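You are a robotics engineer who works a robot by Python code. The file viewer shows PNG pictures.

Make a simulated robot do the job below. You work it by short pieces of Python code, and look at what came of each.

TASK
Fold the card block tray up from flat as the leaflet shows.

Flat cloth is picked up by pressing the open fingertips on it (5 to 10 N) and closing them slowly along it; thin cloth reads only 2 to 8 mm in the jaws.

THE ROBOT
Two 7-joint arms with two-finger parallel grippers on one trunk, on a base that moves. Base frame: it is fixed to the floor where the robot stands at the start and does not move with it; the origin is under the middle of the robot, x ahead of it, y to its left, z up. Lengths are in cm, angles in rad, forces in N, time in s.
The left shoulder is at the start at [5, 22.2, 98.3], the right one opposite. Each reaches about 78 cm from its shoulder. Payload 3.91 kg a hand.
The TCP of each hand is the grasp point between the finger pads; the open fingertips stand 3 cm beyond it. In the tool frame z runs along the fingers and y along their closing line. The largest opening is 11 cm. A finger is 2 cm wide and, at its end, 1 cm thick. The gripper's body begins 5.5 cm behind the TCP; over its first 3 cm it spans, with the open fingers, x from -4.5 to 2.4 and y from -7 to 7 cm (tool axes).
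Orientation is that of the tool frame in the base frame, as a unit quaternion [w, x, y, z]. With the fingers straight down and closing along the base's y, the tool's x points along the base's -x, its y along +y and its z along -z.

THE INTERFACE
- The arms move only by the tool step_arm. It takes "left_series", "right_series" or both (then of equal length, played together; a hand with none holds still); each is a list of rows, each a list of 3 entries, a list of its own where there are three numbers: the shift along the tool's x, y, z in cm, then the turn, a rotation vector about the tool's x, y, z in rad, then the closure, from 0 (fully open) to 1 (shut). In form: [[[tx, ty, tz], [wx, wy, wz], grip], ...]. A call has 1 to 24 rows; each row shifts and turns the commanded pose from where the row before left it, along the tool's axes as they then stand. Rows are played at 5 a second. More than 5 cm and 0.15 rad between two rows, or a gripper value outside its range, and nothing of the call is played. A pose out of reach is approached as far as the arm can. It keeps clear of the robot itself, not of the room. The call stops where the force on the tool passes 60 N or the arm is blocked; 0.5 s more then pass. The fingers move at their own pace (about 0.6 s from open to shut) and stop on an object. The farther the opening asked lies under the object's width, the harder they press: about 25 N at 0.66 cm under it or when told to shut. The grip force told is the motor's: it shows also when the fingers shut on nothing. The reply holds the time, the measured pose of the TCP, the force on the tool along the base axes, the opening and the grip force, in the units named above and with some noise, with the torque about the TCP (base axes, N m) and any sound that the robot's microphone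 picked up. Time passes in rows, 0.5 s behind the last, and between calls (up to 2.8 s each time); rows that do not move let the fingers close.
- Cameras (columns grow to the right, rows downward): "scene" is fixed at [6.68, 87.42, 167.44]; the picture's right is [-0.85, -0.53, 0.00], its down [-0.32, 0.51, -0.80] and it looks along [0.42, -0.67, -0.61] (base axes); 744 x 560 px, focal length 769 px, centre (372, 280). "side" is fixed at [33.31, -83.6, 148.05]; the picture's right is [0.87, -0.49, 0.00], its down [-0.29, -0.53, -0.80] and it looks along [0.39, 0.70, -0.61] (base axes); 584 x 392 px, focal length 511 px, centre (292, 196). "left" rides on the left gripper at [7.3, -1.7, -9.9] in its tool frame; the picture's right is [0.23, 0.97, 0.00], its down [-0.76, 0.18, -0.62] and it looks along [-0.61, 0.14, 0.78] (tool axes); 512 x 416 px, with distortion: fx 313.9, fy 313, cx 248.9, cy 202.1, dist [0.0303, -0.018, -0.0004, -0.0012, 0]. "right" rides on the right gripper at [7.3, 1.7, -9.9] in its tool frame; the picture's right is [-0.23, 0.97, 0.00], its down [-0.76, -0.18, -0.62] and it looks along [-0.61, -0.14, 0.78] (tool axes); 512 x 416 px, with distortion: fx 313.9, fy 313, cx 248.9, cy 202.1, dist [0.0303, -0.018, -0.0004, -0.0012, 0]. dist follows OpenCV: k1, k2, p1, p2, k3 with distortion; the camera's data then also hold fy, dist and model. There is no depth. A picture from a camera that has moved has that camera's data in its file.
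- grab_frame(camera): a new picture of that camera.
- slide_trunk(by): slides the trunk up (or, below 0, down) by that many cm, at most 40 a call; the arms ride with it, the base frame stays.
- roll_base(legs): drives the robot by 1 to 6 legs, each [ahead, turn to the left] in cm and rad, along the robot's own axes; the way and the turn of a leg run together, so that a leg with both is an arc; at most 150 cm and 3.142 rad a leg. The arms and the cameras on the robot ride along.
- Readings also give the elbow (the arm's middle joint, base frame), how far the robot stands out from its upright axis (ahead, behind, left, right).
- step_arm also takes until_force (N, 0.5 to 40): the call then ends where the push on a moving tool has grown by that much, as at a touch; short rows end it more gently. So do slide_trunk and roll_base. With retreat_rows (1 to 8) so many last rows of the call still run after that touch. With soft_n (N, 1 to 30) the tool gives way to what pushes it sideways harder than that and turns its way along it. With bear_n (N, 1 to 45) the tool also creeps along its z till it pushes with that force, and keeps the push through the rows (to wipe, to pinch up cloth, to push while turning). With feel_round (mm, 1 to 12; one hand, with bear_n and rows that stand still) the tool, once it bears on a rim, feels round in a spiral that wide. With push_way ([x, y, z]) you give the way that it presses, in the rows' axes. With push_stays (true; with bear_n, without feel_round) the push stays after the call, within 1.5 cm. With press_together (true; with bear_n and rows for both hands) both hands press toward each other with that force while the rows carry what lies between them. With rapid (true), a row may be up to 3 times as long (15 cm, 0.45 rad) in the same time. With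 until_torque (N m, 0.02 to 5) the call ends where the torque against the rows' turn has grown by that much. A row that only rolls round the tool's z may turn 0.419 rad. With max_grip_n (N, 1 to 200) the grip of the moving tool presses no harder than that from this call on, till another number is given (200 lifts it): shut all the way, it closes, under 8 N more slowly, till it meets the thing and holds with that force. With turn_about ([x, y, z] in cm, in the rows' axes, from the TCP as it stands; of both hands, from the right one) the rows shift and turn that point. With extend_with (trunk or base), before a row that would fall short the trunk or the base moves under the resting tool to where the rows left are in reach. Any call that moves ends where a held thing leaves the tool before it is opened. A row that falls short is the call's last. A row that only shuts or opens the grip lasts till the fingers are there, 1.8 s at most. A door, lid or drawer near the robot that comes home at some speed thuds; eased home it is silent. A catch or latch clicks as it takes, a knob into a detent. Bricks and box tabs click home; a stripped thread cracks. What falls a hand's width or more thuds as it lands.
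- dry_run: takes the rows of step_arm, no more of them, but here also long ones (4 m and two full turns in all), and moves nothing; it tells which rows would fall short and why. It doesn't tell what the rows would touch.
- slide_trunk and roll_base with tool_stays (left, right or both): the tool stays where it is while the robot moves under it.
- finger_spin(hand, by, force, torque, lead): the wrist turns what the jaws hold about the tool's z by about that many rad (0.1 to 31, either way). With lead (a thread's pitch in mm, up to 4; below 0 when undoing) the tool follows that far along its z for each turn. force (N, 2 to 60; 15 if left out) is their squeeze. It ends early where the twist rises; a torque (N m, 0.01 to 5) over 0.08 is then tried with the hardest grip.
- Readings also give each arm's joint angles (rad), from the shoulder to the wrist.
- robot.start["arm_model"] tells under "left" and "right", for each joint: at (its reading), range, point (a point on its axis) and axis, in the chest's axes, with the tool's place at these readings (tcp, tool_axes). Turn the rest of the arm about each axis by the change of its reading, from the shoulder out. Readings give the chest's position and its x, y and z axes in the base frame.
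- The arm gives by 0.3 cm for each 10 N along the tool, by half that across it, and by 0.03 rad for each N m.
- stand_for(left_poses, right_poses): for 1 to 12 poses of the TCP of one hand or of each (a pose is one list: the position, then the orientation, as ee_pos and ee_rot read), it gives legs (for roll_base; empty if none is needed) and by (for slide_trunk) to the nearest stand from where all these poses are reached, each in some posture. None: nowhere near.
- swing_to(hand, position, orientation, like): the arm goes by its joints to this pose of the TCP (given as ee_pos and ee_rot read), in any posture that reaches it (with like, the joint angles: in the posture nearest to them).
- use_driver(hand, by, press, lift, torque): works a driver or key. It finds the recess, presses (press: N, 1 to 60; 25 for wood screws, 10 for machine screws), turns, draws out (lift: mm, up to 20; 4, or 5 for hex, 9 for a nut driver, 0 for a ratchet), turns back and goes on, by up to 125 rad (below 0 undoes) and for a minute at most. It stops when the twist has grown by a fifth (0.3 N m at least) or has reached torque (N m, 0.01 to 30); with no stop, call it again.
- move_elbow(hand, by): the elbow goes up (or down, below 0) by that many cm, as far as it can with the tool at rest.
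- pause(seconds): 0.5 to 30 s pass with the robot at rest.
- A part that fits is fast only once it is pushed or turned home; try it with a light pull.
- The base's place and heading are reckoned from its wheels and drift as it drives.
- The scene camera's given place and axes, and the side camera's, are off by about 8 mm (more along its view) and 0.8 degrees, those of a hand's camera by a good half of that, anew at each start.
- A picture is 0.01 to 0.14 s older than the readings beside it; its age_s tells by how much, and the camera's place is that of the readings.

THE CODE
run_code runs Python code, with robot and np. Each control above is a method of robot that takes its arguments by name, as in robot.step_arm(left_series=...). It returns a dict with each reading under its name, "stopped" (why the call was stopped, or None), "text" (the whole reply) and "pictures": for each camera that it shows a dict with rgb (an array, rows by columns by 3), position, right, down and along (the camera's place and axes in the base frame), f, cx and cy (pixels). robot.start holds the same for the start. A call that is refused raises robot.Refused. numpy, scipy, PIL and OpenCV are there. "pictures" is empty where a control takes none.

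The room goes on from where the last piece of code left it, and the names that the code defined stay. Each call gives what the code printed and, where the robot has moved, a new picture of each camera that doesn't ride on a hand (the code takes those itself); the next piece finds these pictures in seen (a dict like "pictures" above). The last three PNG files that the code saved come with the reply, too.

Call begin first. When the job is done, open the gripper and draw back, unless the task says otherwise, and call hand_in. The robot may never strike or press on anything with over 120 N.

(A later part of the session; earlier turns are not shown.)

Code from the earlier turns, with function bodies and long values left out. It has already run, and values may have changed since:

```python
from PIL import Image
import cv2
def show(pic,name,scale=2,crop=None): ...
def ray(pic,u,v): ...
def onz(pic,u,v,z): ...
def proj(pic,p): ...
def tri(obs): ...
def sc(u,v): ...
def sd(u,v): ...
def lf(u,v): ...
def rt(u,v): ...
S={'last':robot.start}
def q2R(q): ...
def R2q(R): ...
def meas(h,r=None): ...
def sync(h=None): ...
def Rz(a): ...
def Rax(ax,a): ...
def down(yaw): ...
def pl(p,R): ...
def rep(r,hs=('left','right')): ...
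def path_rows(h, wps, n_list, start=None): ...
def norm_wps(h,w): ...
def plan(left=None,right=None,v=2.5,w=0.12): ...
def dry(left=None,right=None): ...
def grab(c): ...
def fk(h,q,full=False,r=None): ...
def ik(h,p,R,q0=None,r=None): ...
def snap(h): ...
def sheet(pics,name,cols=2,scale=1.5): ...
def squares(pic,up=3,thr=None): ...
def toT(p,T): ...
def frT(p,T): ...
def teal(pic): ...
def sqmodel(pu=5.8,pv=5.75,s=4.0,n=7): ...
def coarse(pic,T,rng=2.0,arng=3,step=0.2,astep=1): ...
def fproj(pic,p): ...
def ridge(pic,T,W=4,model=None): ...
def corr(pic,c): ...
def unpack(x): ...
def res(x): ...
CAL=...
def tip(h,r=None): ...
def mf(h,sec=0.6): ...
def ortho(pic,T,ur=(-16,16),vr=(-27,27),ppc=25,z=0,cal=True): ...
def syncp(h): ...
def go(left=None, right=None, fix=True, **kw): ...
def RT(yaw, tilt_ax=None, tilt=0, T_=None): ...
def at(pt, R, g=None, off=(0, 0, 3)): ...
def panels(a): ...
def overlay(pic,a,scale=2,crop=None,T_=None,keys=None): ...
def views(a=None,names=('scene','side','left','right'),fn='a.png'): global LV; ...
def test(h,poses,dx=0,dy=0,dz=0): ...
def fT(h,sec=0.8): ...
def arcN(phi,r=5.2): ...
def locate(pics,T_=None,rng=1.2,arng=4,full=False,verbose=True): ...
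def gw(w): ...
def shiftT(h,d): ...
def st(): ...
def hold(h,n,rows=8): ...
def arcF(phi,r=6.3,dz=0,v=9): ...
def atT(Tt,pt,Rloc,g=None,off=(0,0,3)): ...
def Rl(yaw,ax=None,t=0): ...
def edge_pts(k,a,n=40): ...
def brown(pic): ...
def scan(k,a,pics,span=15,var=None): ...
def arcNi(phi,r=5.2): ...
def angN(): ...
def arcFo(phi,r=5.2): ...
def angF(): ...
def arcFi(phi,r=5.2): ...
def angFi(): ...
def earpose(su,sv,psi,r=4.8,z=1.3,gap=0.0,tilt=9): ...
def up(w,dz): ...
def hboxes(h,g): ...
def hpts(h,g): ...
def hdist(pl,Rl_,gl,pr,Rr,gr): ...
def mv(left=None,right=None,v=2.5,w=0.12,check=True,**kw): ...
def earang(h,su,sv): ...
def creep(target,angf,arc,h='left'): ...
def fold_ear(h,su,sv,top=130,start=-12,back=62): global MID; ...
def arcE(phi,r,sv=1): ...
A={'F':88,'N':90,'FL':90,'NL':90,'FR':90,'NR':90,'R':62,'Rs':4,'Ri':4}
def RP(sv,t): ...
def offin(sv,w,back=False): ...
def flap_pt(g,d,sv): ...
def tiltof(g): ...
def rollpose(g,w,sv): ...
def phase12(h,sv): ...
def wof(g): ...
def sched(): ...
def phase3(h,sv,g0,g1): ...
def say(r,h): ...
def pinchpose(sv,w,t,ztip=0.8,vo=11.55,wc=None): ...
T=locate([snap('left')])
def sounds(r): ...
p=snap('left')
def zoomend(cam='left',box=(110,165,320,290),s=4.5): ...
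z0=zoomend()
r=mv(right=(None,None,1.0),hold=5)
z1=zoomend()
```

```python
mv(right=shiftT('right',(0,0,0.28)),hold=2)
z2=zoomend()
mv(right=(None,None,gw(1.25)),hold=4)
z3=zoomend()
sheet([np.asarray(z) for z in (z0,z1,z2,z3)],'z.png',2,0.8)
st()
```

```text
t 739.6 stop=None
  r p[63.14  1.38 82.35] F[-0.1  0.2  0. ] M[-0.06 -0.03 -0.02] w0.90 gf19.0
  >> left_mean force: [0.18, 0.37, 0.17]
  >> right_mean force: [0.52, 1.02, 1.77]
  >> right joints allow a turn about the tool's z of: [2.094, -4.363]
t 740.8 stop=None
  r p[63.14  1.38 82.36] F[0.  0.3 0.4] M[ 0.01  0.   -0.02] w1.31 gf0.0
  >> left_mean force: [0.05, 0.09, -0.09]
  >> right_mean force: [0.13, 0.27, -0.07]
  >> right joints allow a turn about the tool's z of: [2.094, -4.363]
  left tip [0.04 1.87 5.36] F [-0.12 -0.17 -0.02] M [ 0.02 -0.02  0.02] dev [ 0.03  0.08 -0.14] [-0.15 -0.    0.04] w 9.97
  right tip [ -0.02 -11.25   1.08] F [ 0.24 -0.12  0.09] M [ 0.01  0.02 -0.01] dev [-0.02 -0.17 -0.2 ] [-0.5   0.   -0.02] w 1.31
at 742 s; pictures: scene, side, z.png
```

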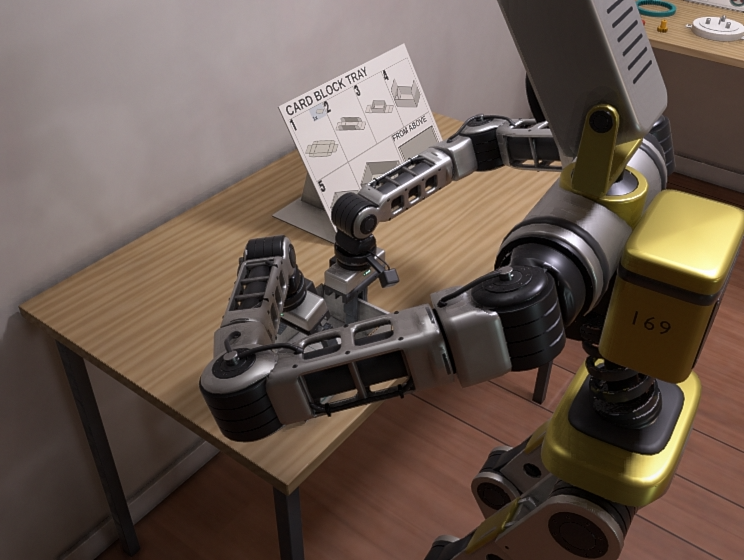

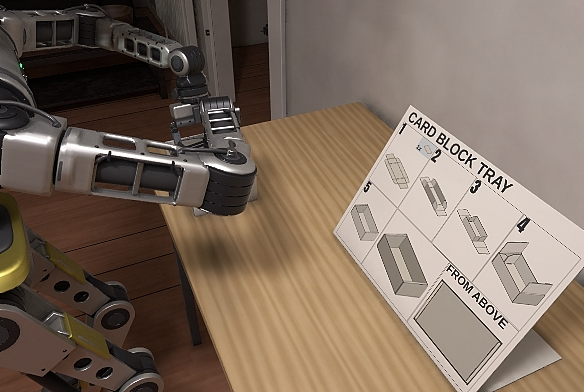

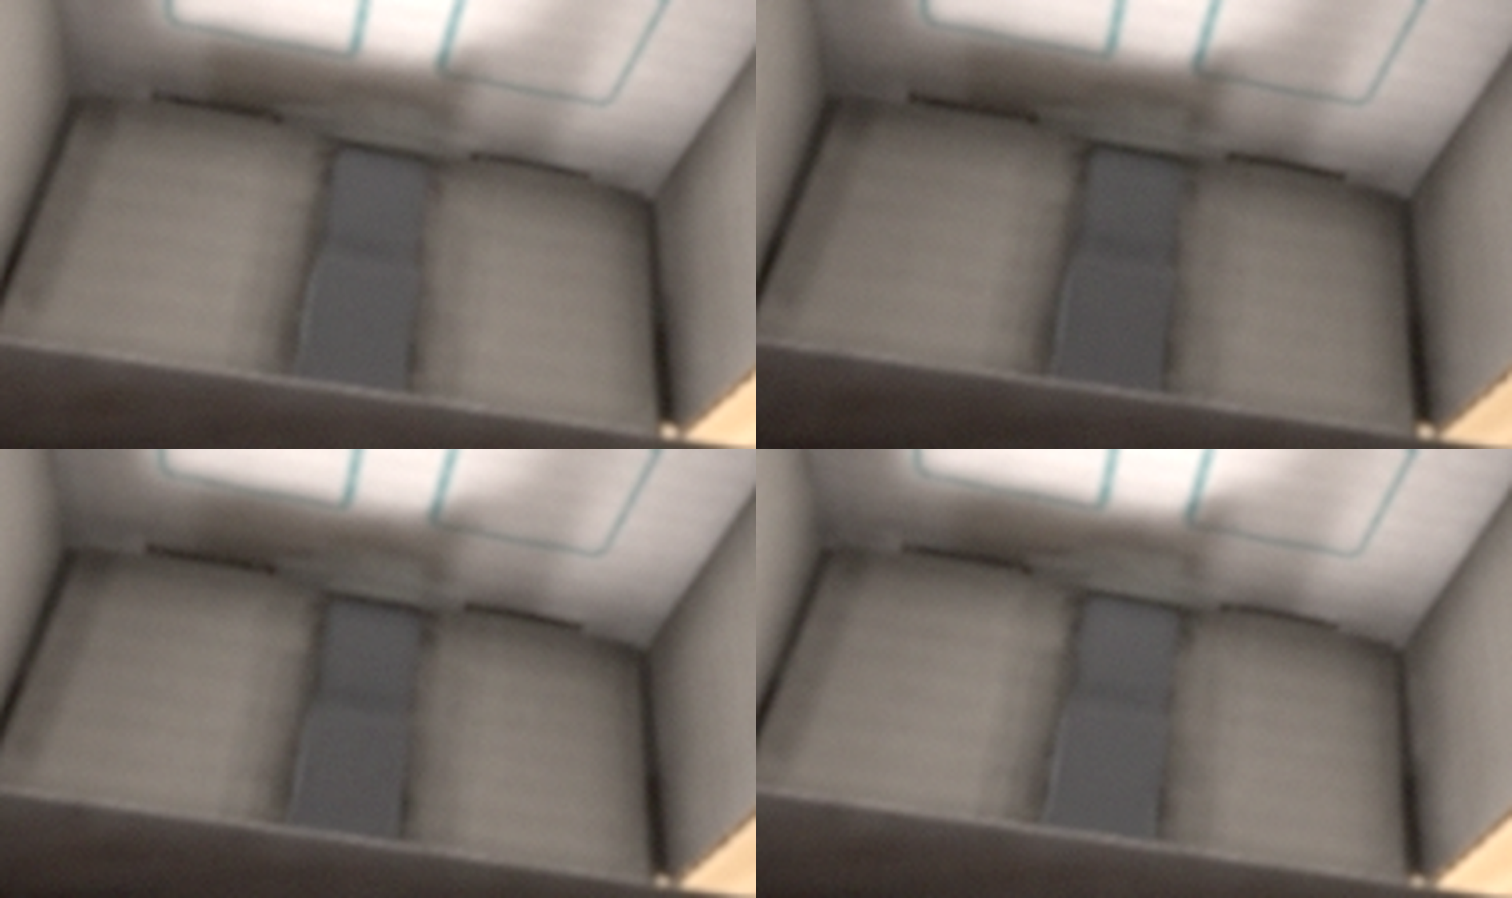

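```python
mv(right=(None,None,gw(1.9)),hold=3)
z4=zoomend()
mv(right=(None,None,gw(3.0)),hold=3)
z5=zoomend()
mv(right=shiftT('right',(0,0,9)),v=1.0,until_force=4)
z6=zoomend()
sheet([np.asarray(z) for z in (z3,z4,z5,z6)],'z.png',2,0.8)
st()
```

```text
t 742.8 stop=None
  r p[63.15  1.38 82.32] F[-0.5  0.1  0.2] M[ 0.01 -0.02 -0.01] w1.90 gf0.1
  >> left_mean force: [0.25, 0.16, -0.11]
  >> right_mean force: [-0.04, -0.07, 0.03]
  >> right joints allow a turn about the tool's z of: [2.094, -4.363]
t 744.0 stop=None
  r p[63.15  1.38 82.32] F[-0.3  0.8  0. ] M[ 0.03  0.   -0.01] w2.98 gf0.0
  >> left_mean force: [-0.11, 0.16, -0.01]
  >> right_mean force: [0.0, -0.13, -0.11]
  >> right joints allow a turn about the tool's z of: [2.094, -4.363]
t 748.0 stop=None
  r p[63.26  1.43 91.41] F[-0.5 -0.5 -0.1] M[ 0.02 -0.04  0.03] w2.98 gf0.1
  >> right joints allow a turn about the tool's z of: [1.571, -4.363]
  left tip [0.04 1.87 5.36] F [-0.12  0.23  0.19] M [ 0.02 -0.03  0.01] dev [ 0.03  0.08 -0.14] [-0.15 -0.    0.04] w 9.97
  right tip [  0.09 -11.17  10.12] F [ 0.02 -0.02 -0.02] M [ 0.01 -0.01 -0.01] dev [ 0.09 -0.09 -0.16] [-0.5   0.   -0.02] w 2.98
at 749 s; pictures: scene, side, z.png
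```

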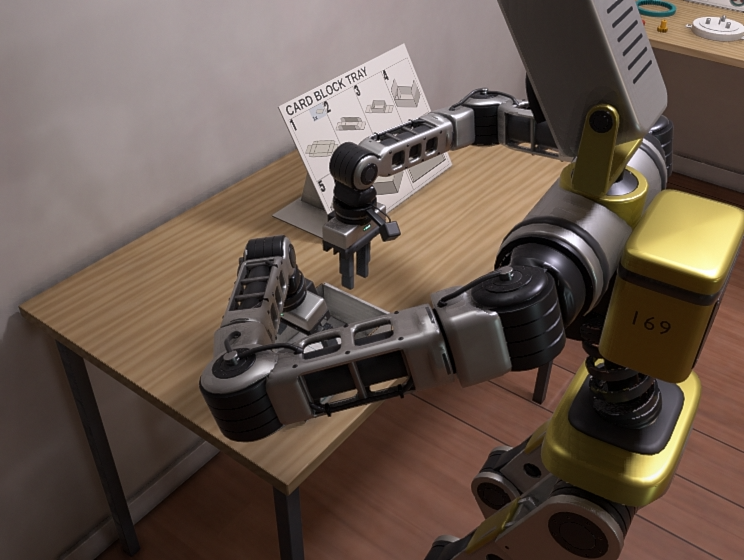

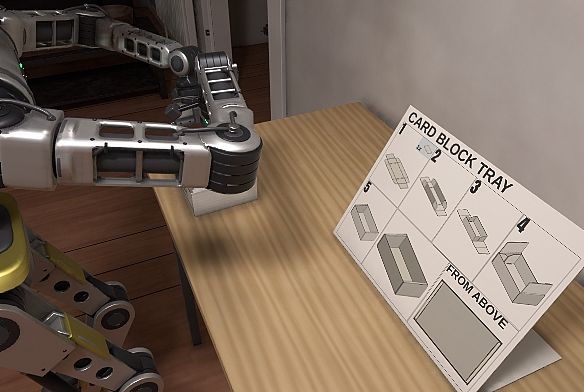

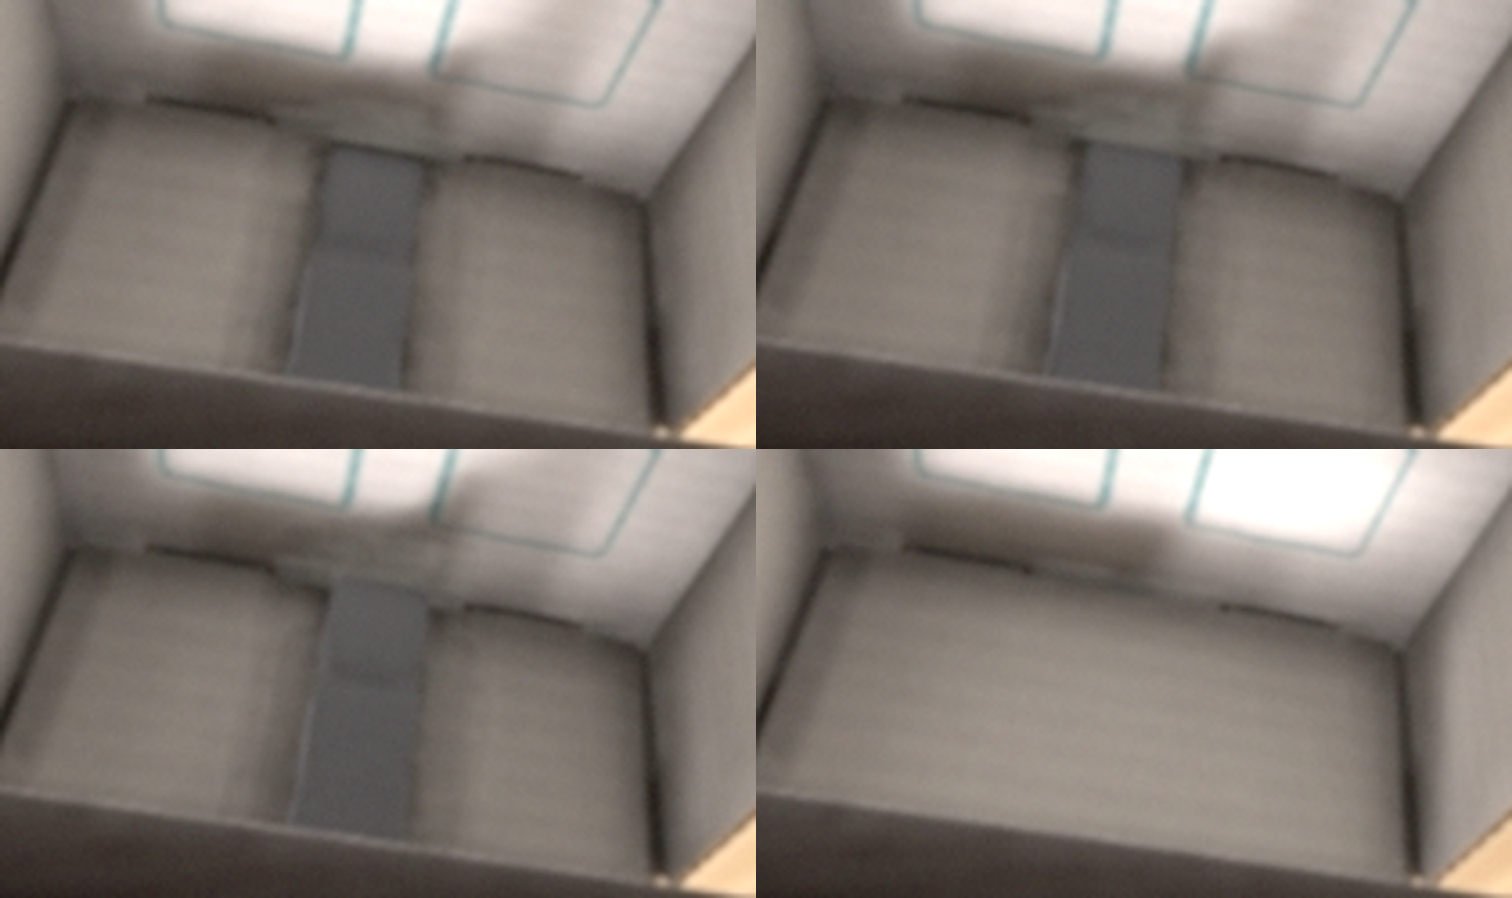

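```python
mv(left=shiftT('left',(0,1,8)),v=1.5,until_force=4)
mv(right=(np.array([58,-14,100.]),down(20),gw(6)))
mv(left=(np.array([60,22,104.]),down(-60),0.0))
LV={c:snap(c) for c in ('scene','side','left','right')}
def cropT(c,w,h,s):
    u,v=fproj(LV[c],T[:3]+[0,0,2])[0];H,Wd=LV[c]['rgb'].shape[:2]
    x0=int(np.clip(u-w,0,Wd-2*w));y0=int(np.clip(v-h,0,H-2*h))
    return np.asarray(Image.fromarray(LV[c]['rgb']).crop((x0,y0,x0+2*w,y0+2*h)).resize((int(2*w*s),int(2*h*s)),Image.LANCZOS))
sheet([cropT('scene',96,78,4),cropT('side',64,52,6),np.asarray(Image.fromarray(LV['left']['rgb']).resize((768,624))),np.asarray(Image.fromarray(LV['right']['rgb']).resize((768,624)))],'a.png',2,1)
st()
```

```text
t 752.4 stop=None
  l p[64.06 16.29 94.5 ] F[-0.2 -0.1 -0.9] M[-0.02 -0.01  0.02] w9.97 gf0.1
  >> left joints allow a turn about the tool's z of: [2.269, -3.491]
  !! dev right [-0.23 -0.28  0.05] 0.004
t 754.5 stop=None
  r p[ 57.77 -14.28 100.05] F[0.5 1.1 0. ] M[-0.02 -0.01  0.02] w6.00 gf0.1
  >> right joints allow a turn about the tool's z of: [2.094, -3.84]
t 756.0 stop=None
  l p[ 60.02  21.99 103.96] F[-0.2  0.1 -0.3] M[ 0.   -0.04  0.03] w10.99 gf0.1
  >> left joints allow a turn about the tool's z of: [3.142, -2.793]
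  left tip [-4.35  9.2  22.69] F [ 0.05 -0.03 -0.12] M [-0.    0.01 -0.01] dev [ 0.12  0.06 -0.04] [ 0.15  0.05 -0.16] w 10.99
  right tip [ -4.37 -27.2   18.76] F [-0.13  0.14 -0.15] M [ 0.01 -0.04 -0.02] dev [-0.19 -0.26  0.03] [-0.25  0.06 -0.3 ] w 6.0
at 757 s; pictures: scene, side, a.png
```

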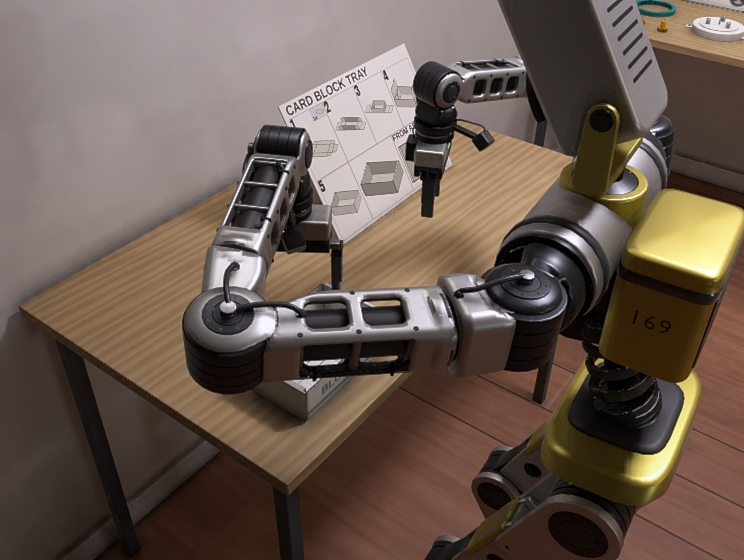

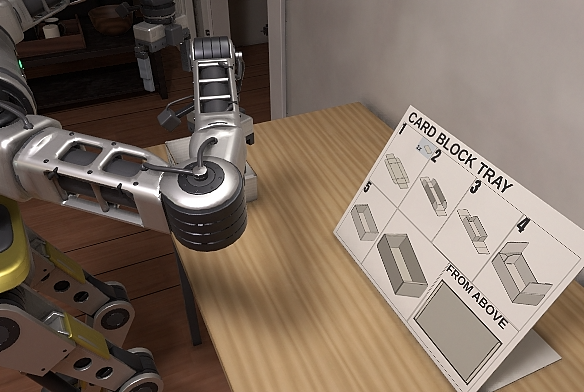

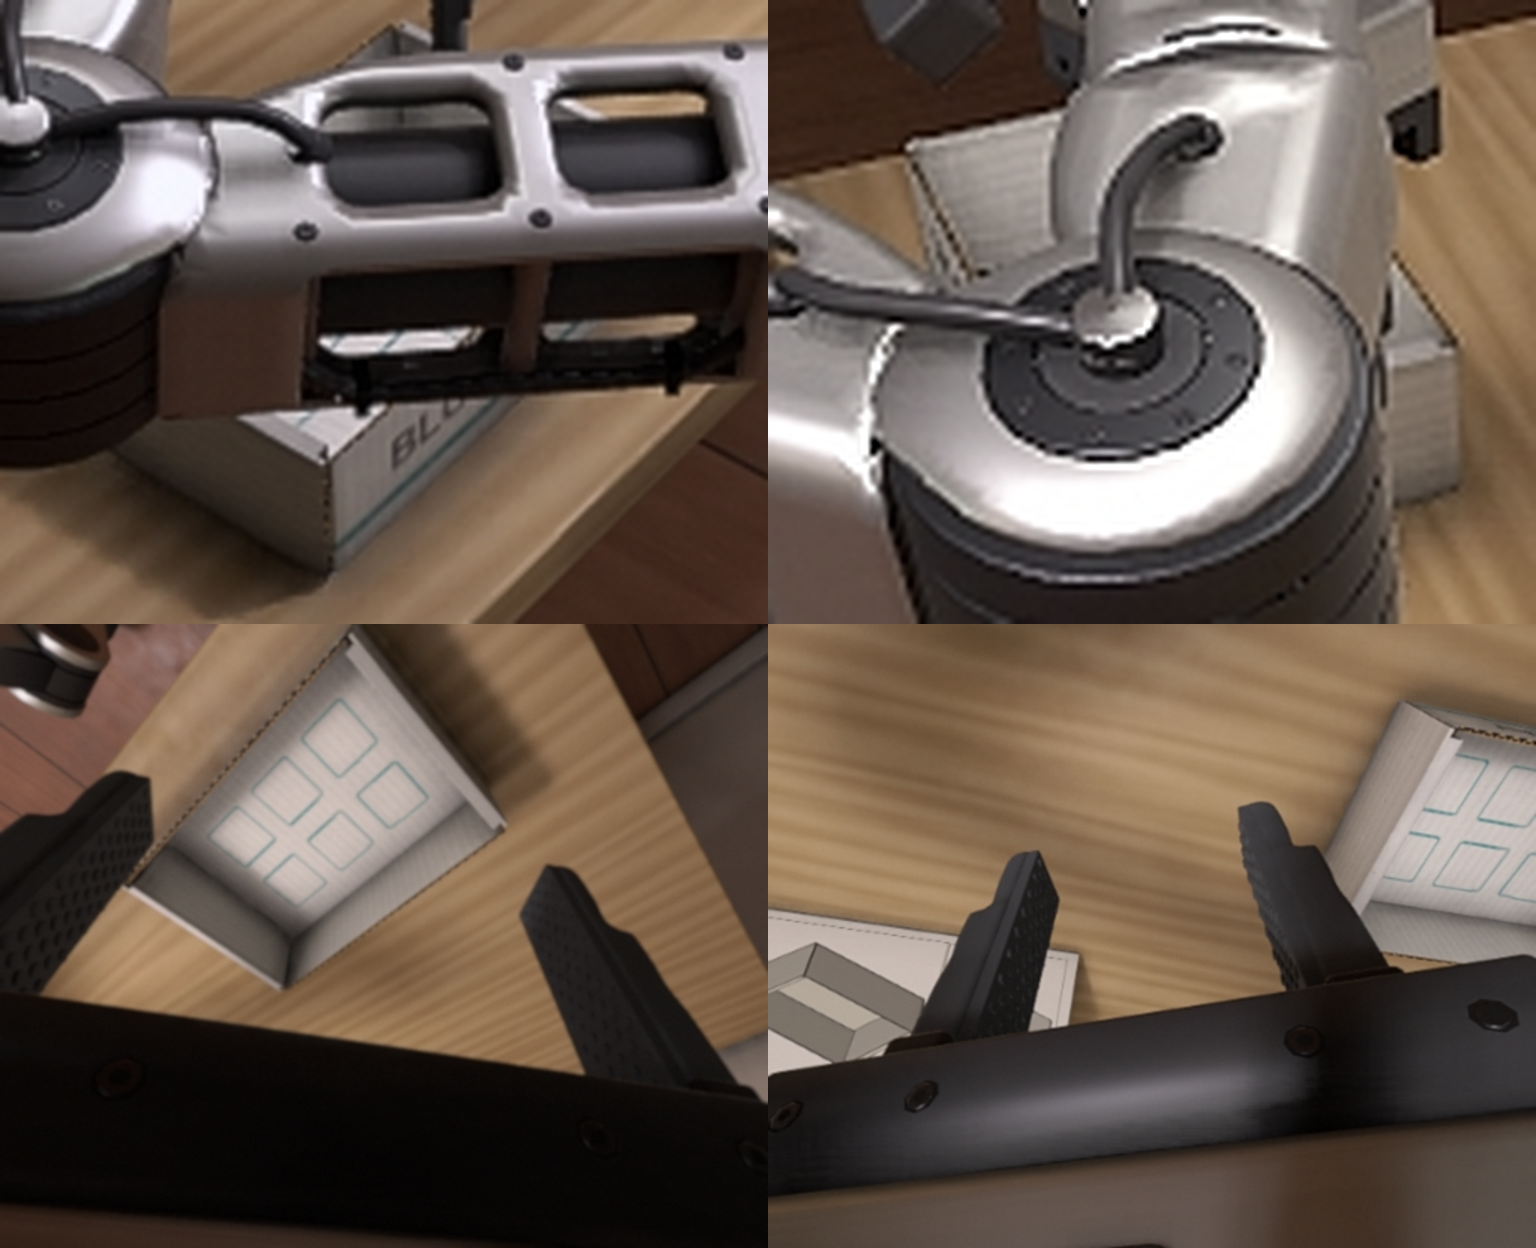

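```python
A.update(R=90,Rs=90,Ri=90)
mv(left=at((0,14,17),RT(-90,[-1,0,0],5),0.0),right=at((0,-14,17),RT(90,[1,0,0],5),0.0))
robot.pause(seconds=0.5)
views(None,names=('left','right'))
T=locate([LV['left'],LV['right']])
for k in 'FN': scan(k,A,[LV['left'],LV['right']],span=10)
sheet([overlay(LV[c],a,1.6,keys=['F','N','L','R','Li','Ri']) for a in (None,A) for c in ('left','right')],'a.png',2,1)
```

```text
!! dev left [ 0.24 -0.18  0.01] 0.004
  !! dev right [ 0.02  0.2  -0.23] 0.008
t 760.0 stop=None
  l p[65.03 26.66 98.27] F[-0.2 -0.2 -0.1] M[-0.02 -0.02  0.  ] w10.99 gf0.1
  r p[62.99 -1.43 98.03] F[-0.4 -0.9 -0.6] M[ 0.02  0.   -0.02] w10.98 gf0.1
  >> left joints allow a turn about the tool's z of: [2.269, -3.665]
  >> right joints allow a turn about the tool's z of: [3.142, -2.793]
T [63.79 12.39 78.27 -3.52] n [129, 154] rms 0.66
F [('left', 86.5, 11.8), ('right', 88.5, 14.1)]
N [('left', 90.5, 21.0), ('right', 89.0, 21.9)]
at 761 s; pictures: scene, side, a.png
```

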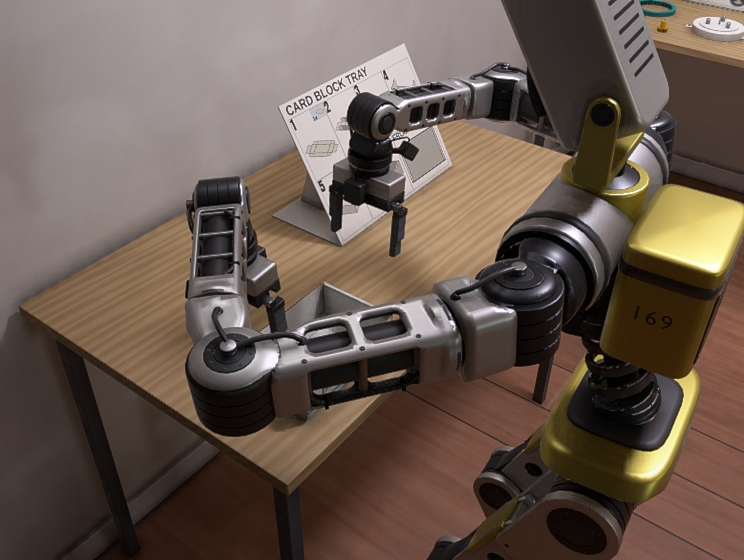

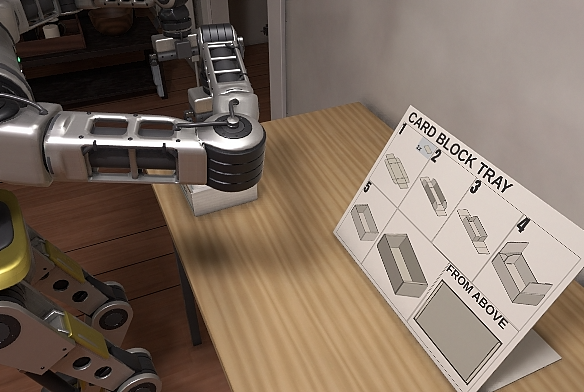

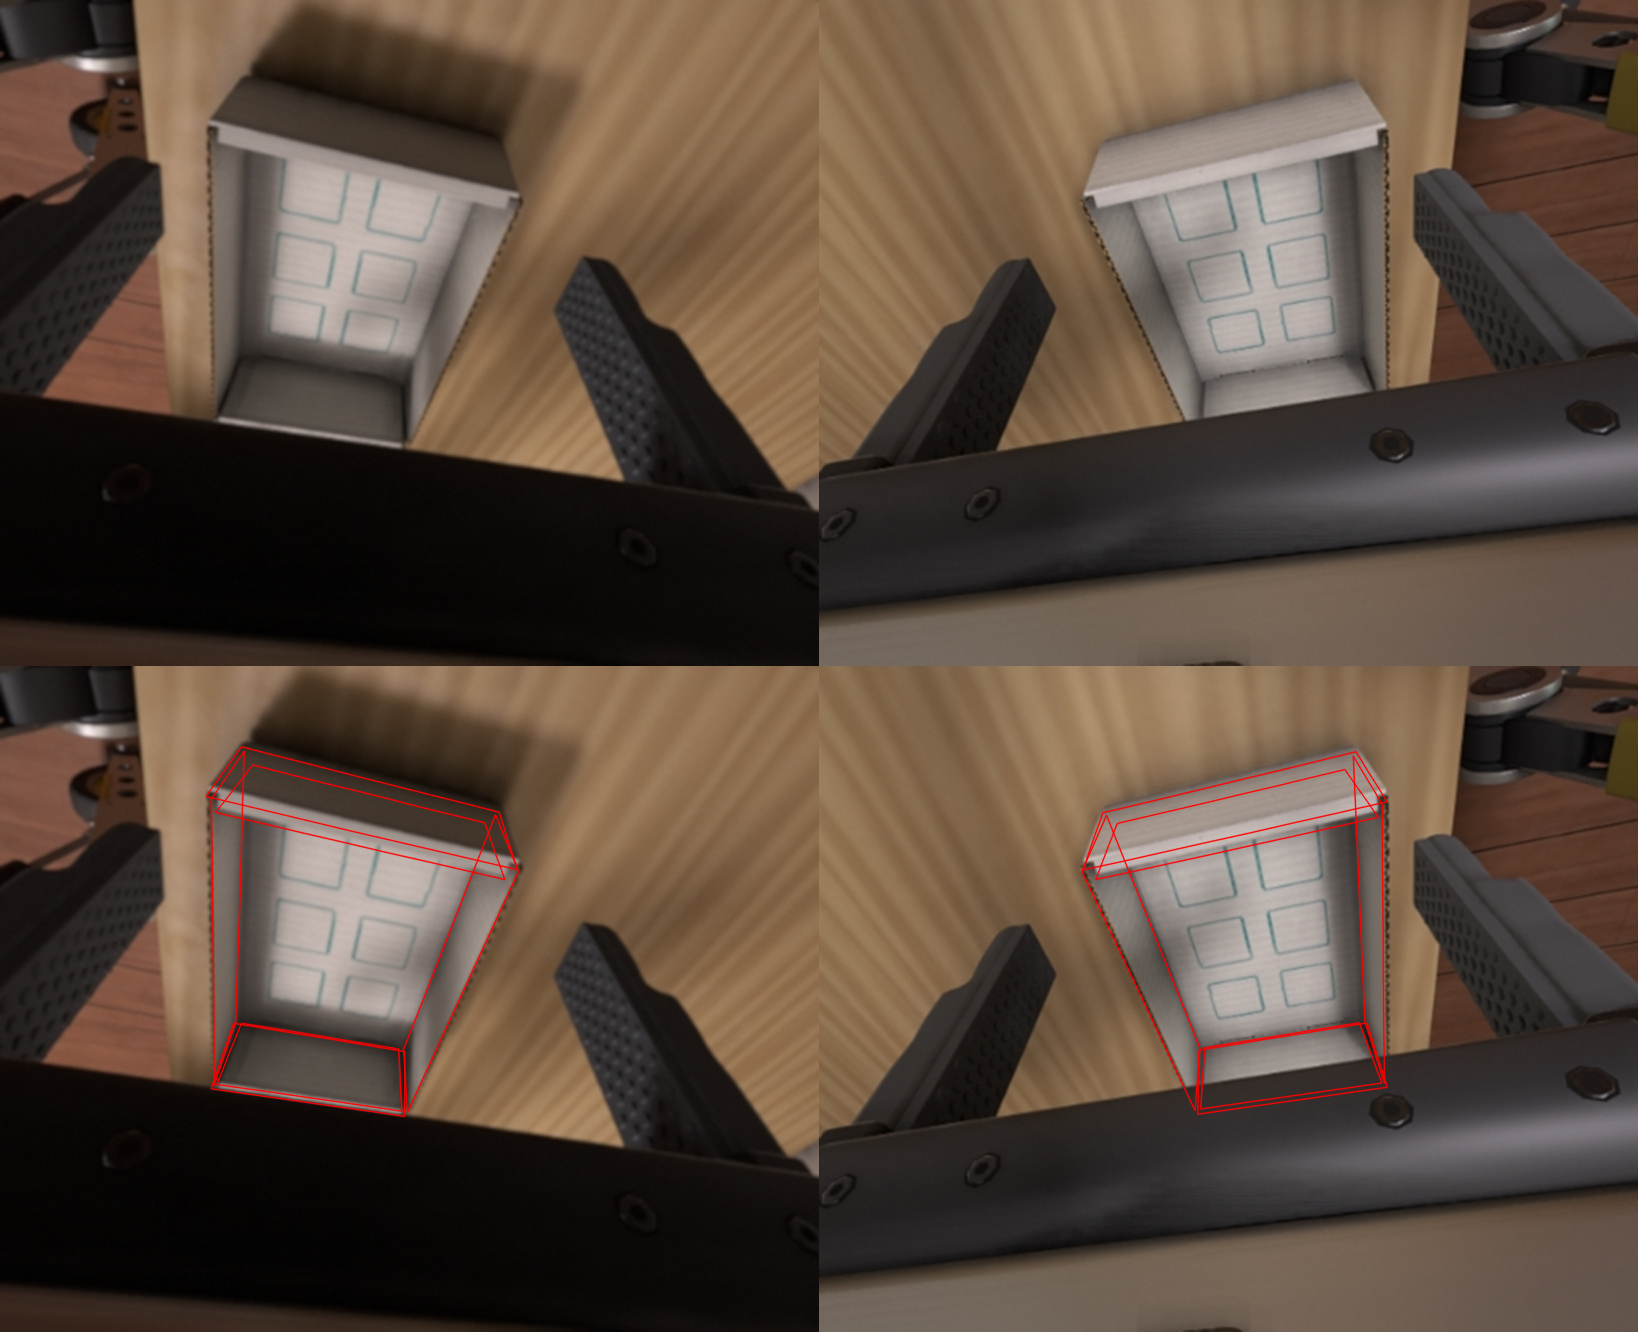

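```python
r=robot.pause(seconds=0.5); print(r.keys()); print(r['text'])
r=robot.grab_frame(camera='right'); print(r.keys()); print(r['text'])
print(S.keys())
```

```text
dict_keys(['stopped', 'text', 't', 'left_ee_pos', 'left_ee_rot', 'left_ft_force', 'left_mean force', 'left_moment', 'left_grip_width', 'left_finger_force', 'left_joint angles', 'left_elbow', 'right_ee_pos', 'right_ee_rot', 'right_ft_force', 'right_mean force', 'right_moment', 'right_grip_width', 'right_finger_force', 'right_joint angles', 'right_elbow', 'trunk travel left (down, up)', 'robot x, y, heading', 'stands out', 'chest position', 'chest axes', 'pictures'])
t: 761.0
left_ee_pos: [65.01, 26.71, 98.23]
left_ee_rot: [0.028, 0.729, 0.684, -0.032]
left_ft_force: [0.1, 0.0, -0.6]
left_mean force: [0.59, -0.01, 0.37]
left_moment: [0.01, -0.02, 0.01]
left_grip_width: 10.99
left_finger_force: 0.1
left_joint angles: [1.473, 0.92, -1.408, 1.824, 1.595, -1.606, -0.742]
left_elbow: [45.61, 49.31, 114.5]
right_ee_pos: [63.0, -1.44, 98.03]
right_ee_rot: [0.03, -0.682, 0.73, 0.027]
right_ft_force: [1.0, -0.1, 0.7]
right_mean force: [-0.04, 0.45, -0.34]
right_moment: [0.01, 0.01, -0.01]
right_grip_width: 10.98
right_finger_force: 0.1
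right_joint angles: [1.431, 0.501, -1.379, 1.815, 1.496, -1.641, -0.197]
right_elbow: [53.36, -30.22, 112.9]
trunk travel left (down, up): [-40.3, 7.9]
robot x, y, heading: [20.89, 4.43, 0.011]
stands out: [50.9, 29.3, 51.3, 40.8]
chest position: [21.27, 4.48, 116.12]
chest axes: [[1.0, 0.0097, 0.0], [-0.0097, 1.0, 0.0], [0.0, 0.0, 1.0]]
dict_keys(['stopped', 'text', 'taken', 'pictures'])
taken
dict_keys(['last'])
at 761 s; pictures: scene, side
```

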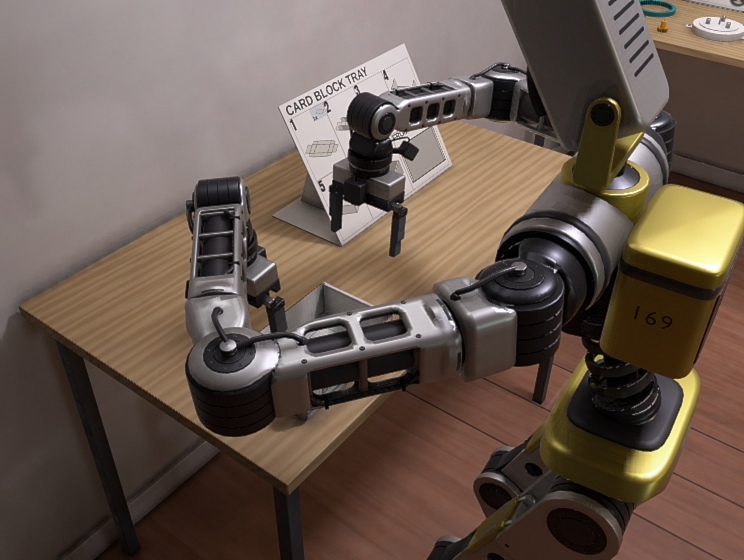

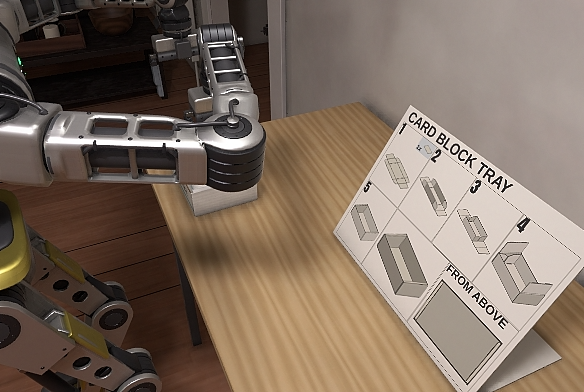

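```python
LOG=[]
if '_sa' not in globals():
    _sa=robot.step_arm
    def sa(**kw):
        r=_sa(**kw)
        x=[l for l in r['text'].split('\n') if l.strip() and l.split(':')[0] not in robot.start and 'mean force' not in l and 'joints allow' not in l and 'still pressing' not in l]
        if x: LOG.append((r['t'],x)); print('   LOG',r['t'],x)
        return r
    try: robot.step_arm=sa
    except Exception as e: print('cannot wrap',e)
print(robot.step_arm)
mv(left=(np.array([58,34,102.]),down(-75),0.0),quiet=True)
print(robot.dry_run(right_series=[x[0] for x in plan(None,[at((0,-7.5,14),RT(0),1.0),at((0,-7.5,14),RT(-88),1.0),at((0,-7.5,2),RT(-88),1.0)],v=30,w=0.6)['right']])['text'])
```

```text
<function sa at 0x7f314b405d00>
every row is in reach
at 762 s; pictures: scene, side
```

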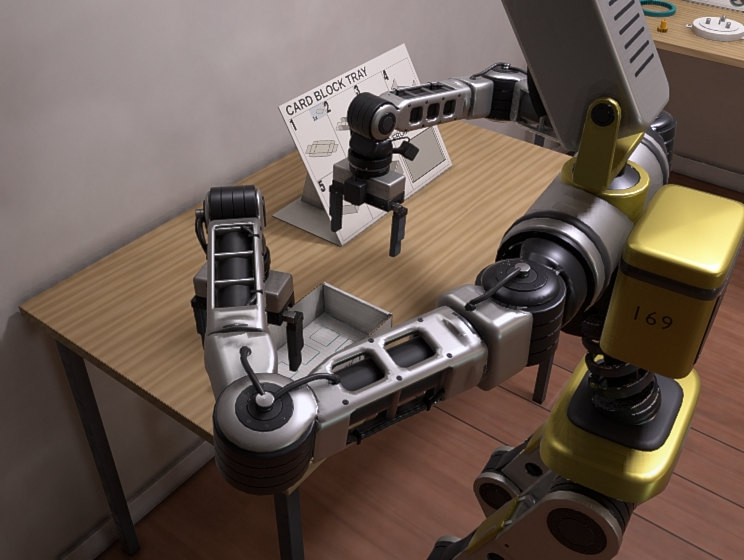

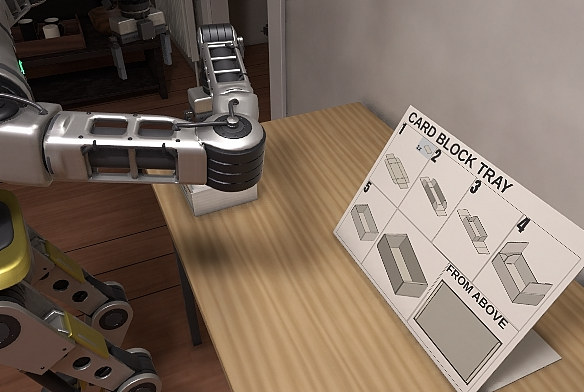

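```python
mv(left=(np.array([58,40,102.]),down(-75),0.0),quiet=True)
go(right=at((0,7.5,10),RT(90),1.0))
mv(right=at((0,7.5,1.5),RT(90),1.0),v=1.0,until_force=3)
robot.pause(seconds=0.5)
def avg(cam,n=4):
    ps=[snap(cam) for i in range(n)];p=dict(ps[-1]);p['rgb']=np.mean([q['rgb'].astype(float) for q in ps],0).round().astype('uint8');return p
PL=avg('right'); show(PL,'l.png',3)
st()
```

```text
t 770.4 stop=None
  r p[64.37 19.78 82.86] F[-0.1  0.3  0.2] M[ 0.    0.   -0.03] w0.00 gf17.9
  >> right joints allow a turn about the tool's z of: [3.316, -2.618]
  left tip [-7.46 27.03 20.8 ] F [ 0.15 -0.08 -0.07] M [ 0.02 -0.01 -0.01] dev [ 0.02 -0.17  0.07] [ 0.03  0.25 -0.3 ] w 10.99
  right tip [0.15 7.39 1.61] F [ 0.19 -0.03  0.01] M [-0.01  0.02  0.03] dev [ 0.14 -0.1   0.11] [-0.24 -0.25  0.03] w 0.0
at 772 s; pictures: scene, side, l.png
```

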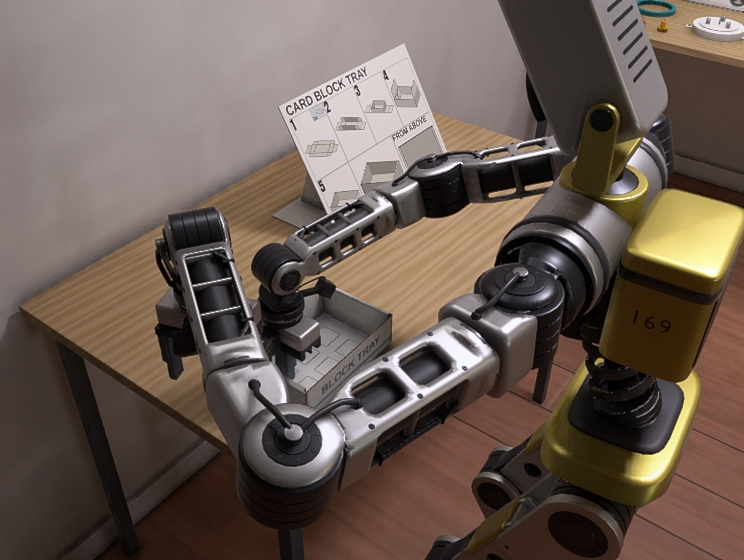

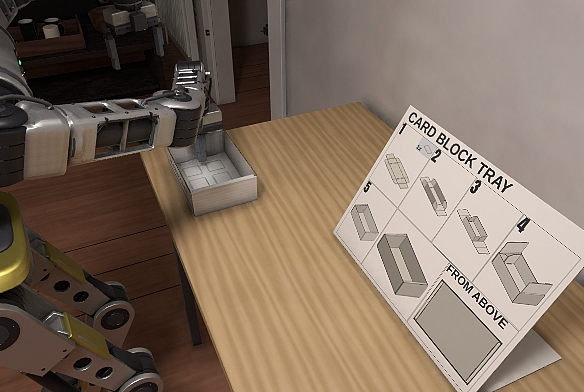

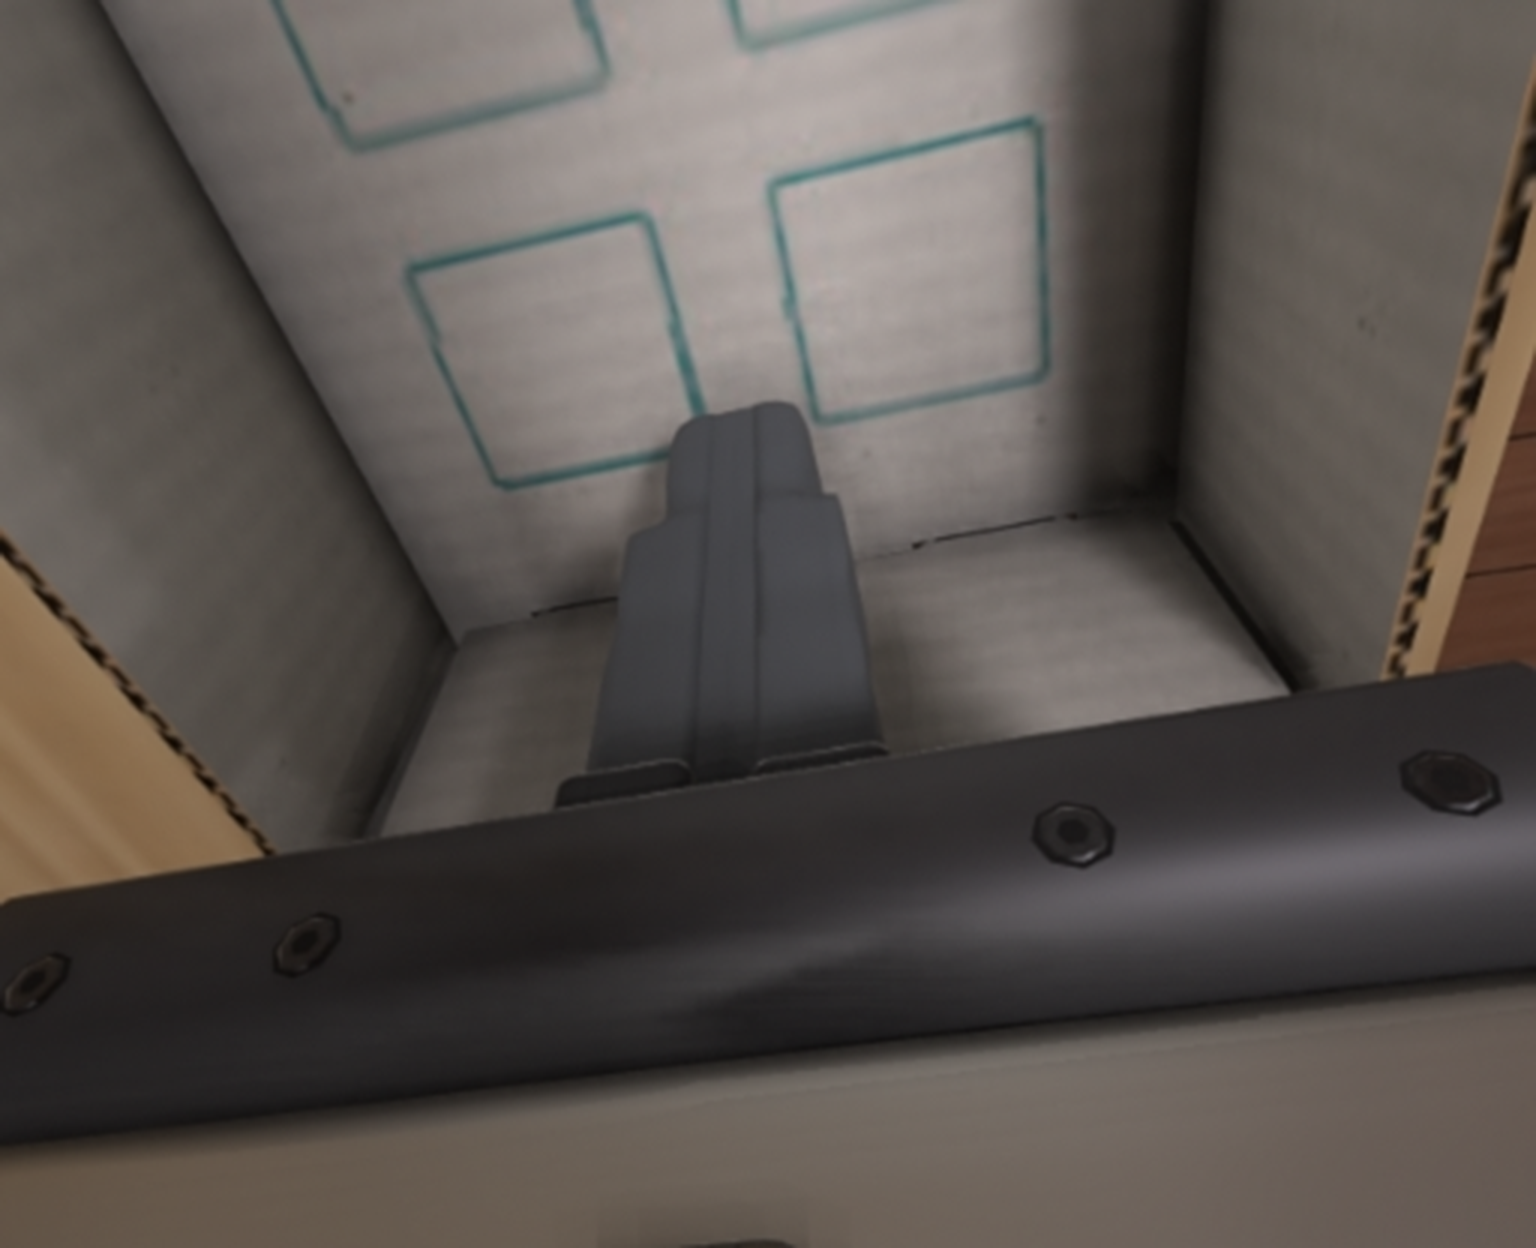

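```python
def rect(p,sv,u0=-7.2,u1=7.2,v0=9.2,v1=12.2,s=100):
    pc=corr(p,CAL[p['cam']]);us=np.arange(u0,u1,1/s);vs=np.arange(v1,v0,-1/s)*sv
    U,V=np.meshgrid(us,vs);uv=fproj(pc,frT(np.c_[U.ravel(),V.ravel(),np.zeros(U.size)],T))
    im=cv2.remap(p['rgb'],uv[:,0].reshape(U.shape).astype('f'),uv[:,1].reshape(U.shape).astype('f'),cv2.INTER_CUBIC)
    return (255*np.clip(im/175.,0,1)**0.9).astype('uint8')
ims=[]
for u in (-2.8,2.8):
    mv(right=at((u,7.5,1.5),RT(90),1.0),v=1.0,until_force=3,quiet=True); robot.pause(seconds=0.5)
    p=avg('right'); ims.append(rect(p,1))
mv(right=at((0,3.5,1.5),RT(90,[1,0,0],0),1.0),v=1.0,until_force=3,quiet=True); robot.pause(seconds=0.5)
p=avg('right'); ims.append(rect(p,1))
Image.fromarray(np.concatenate(ims)).save('l.png')
```

```text
at 780 s; pictures: scene, side, l.png
```

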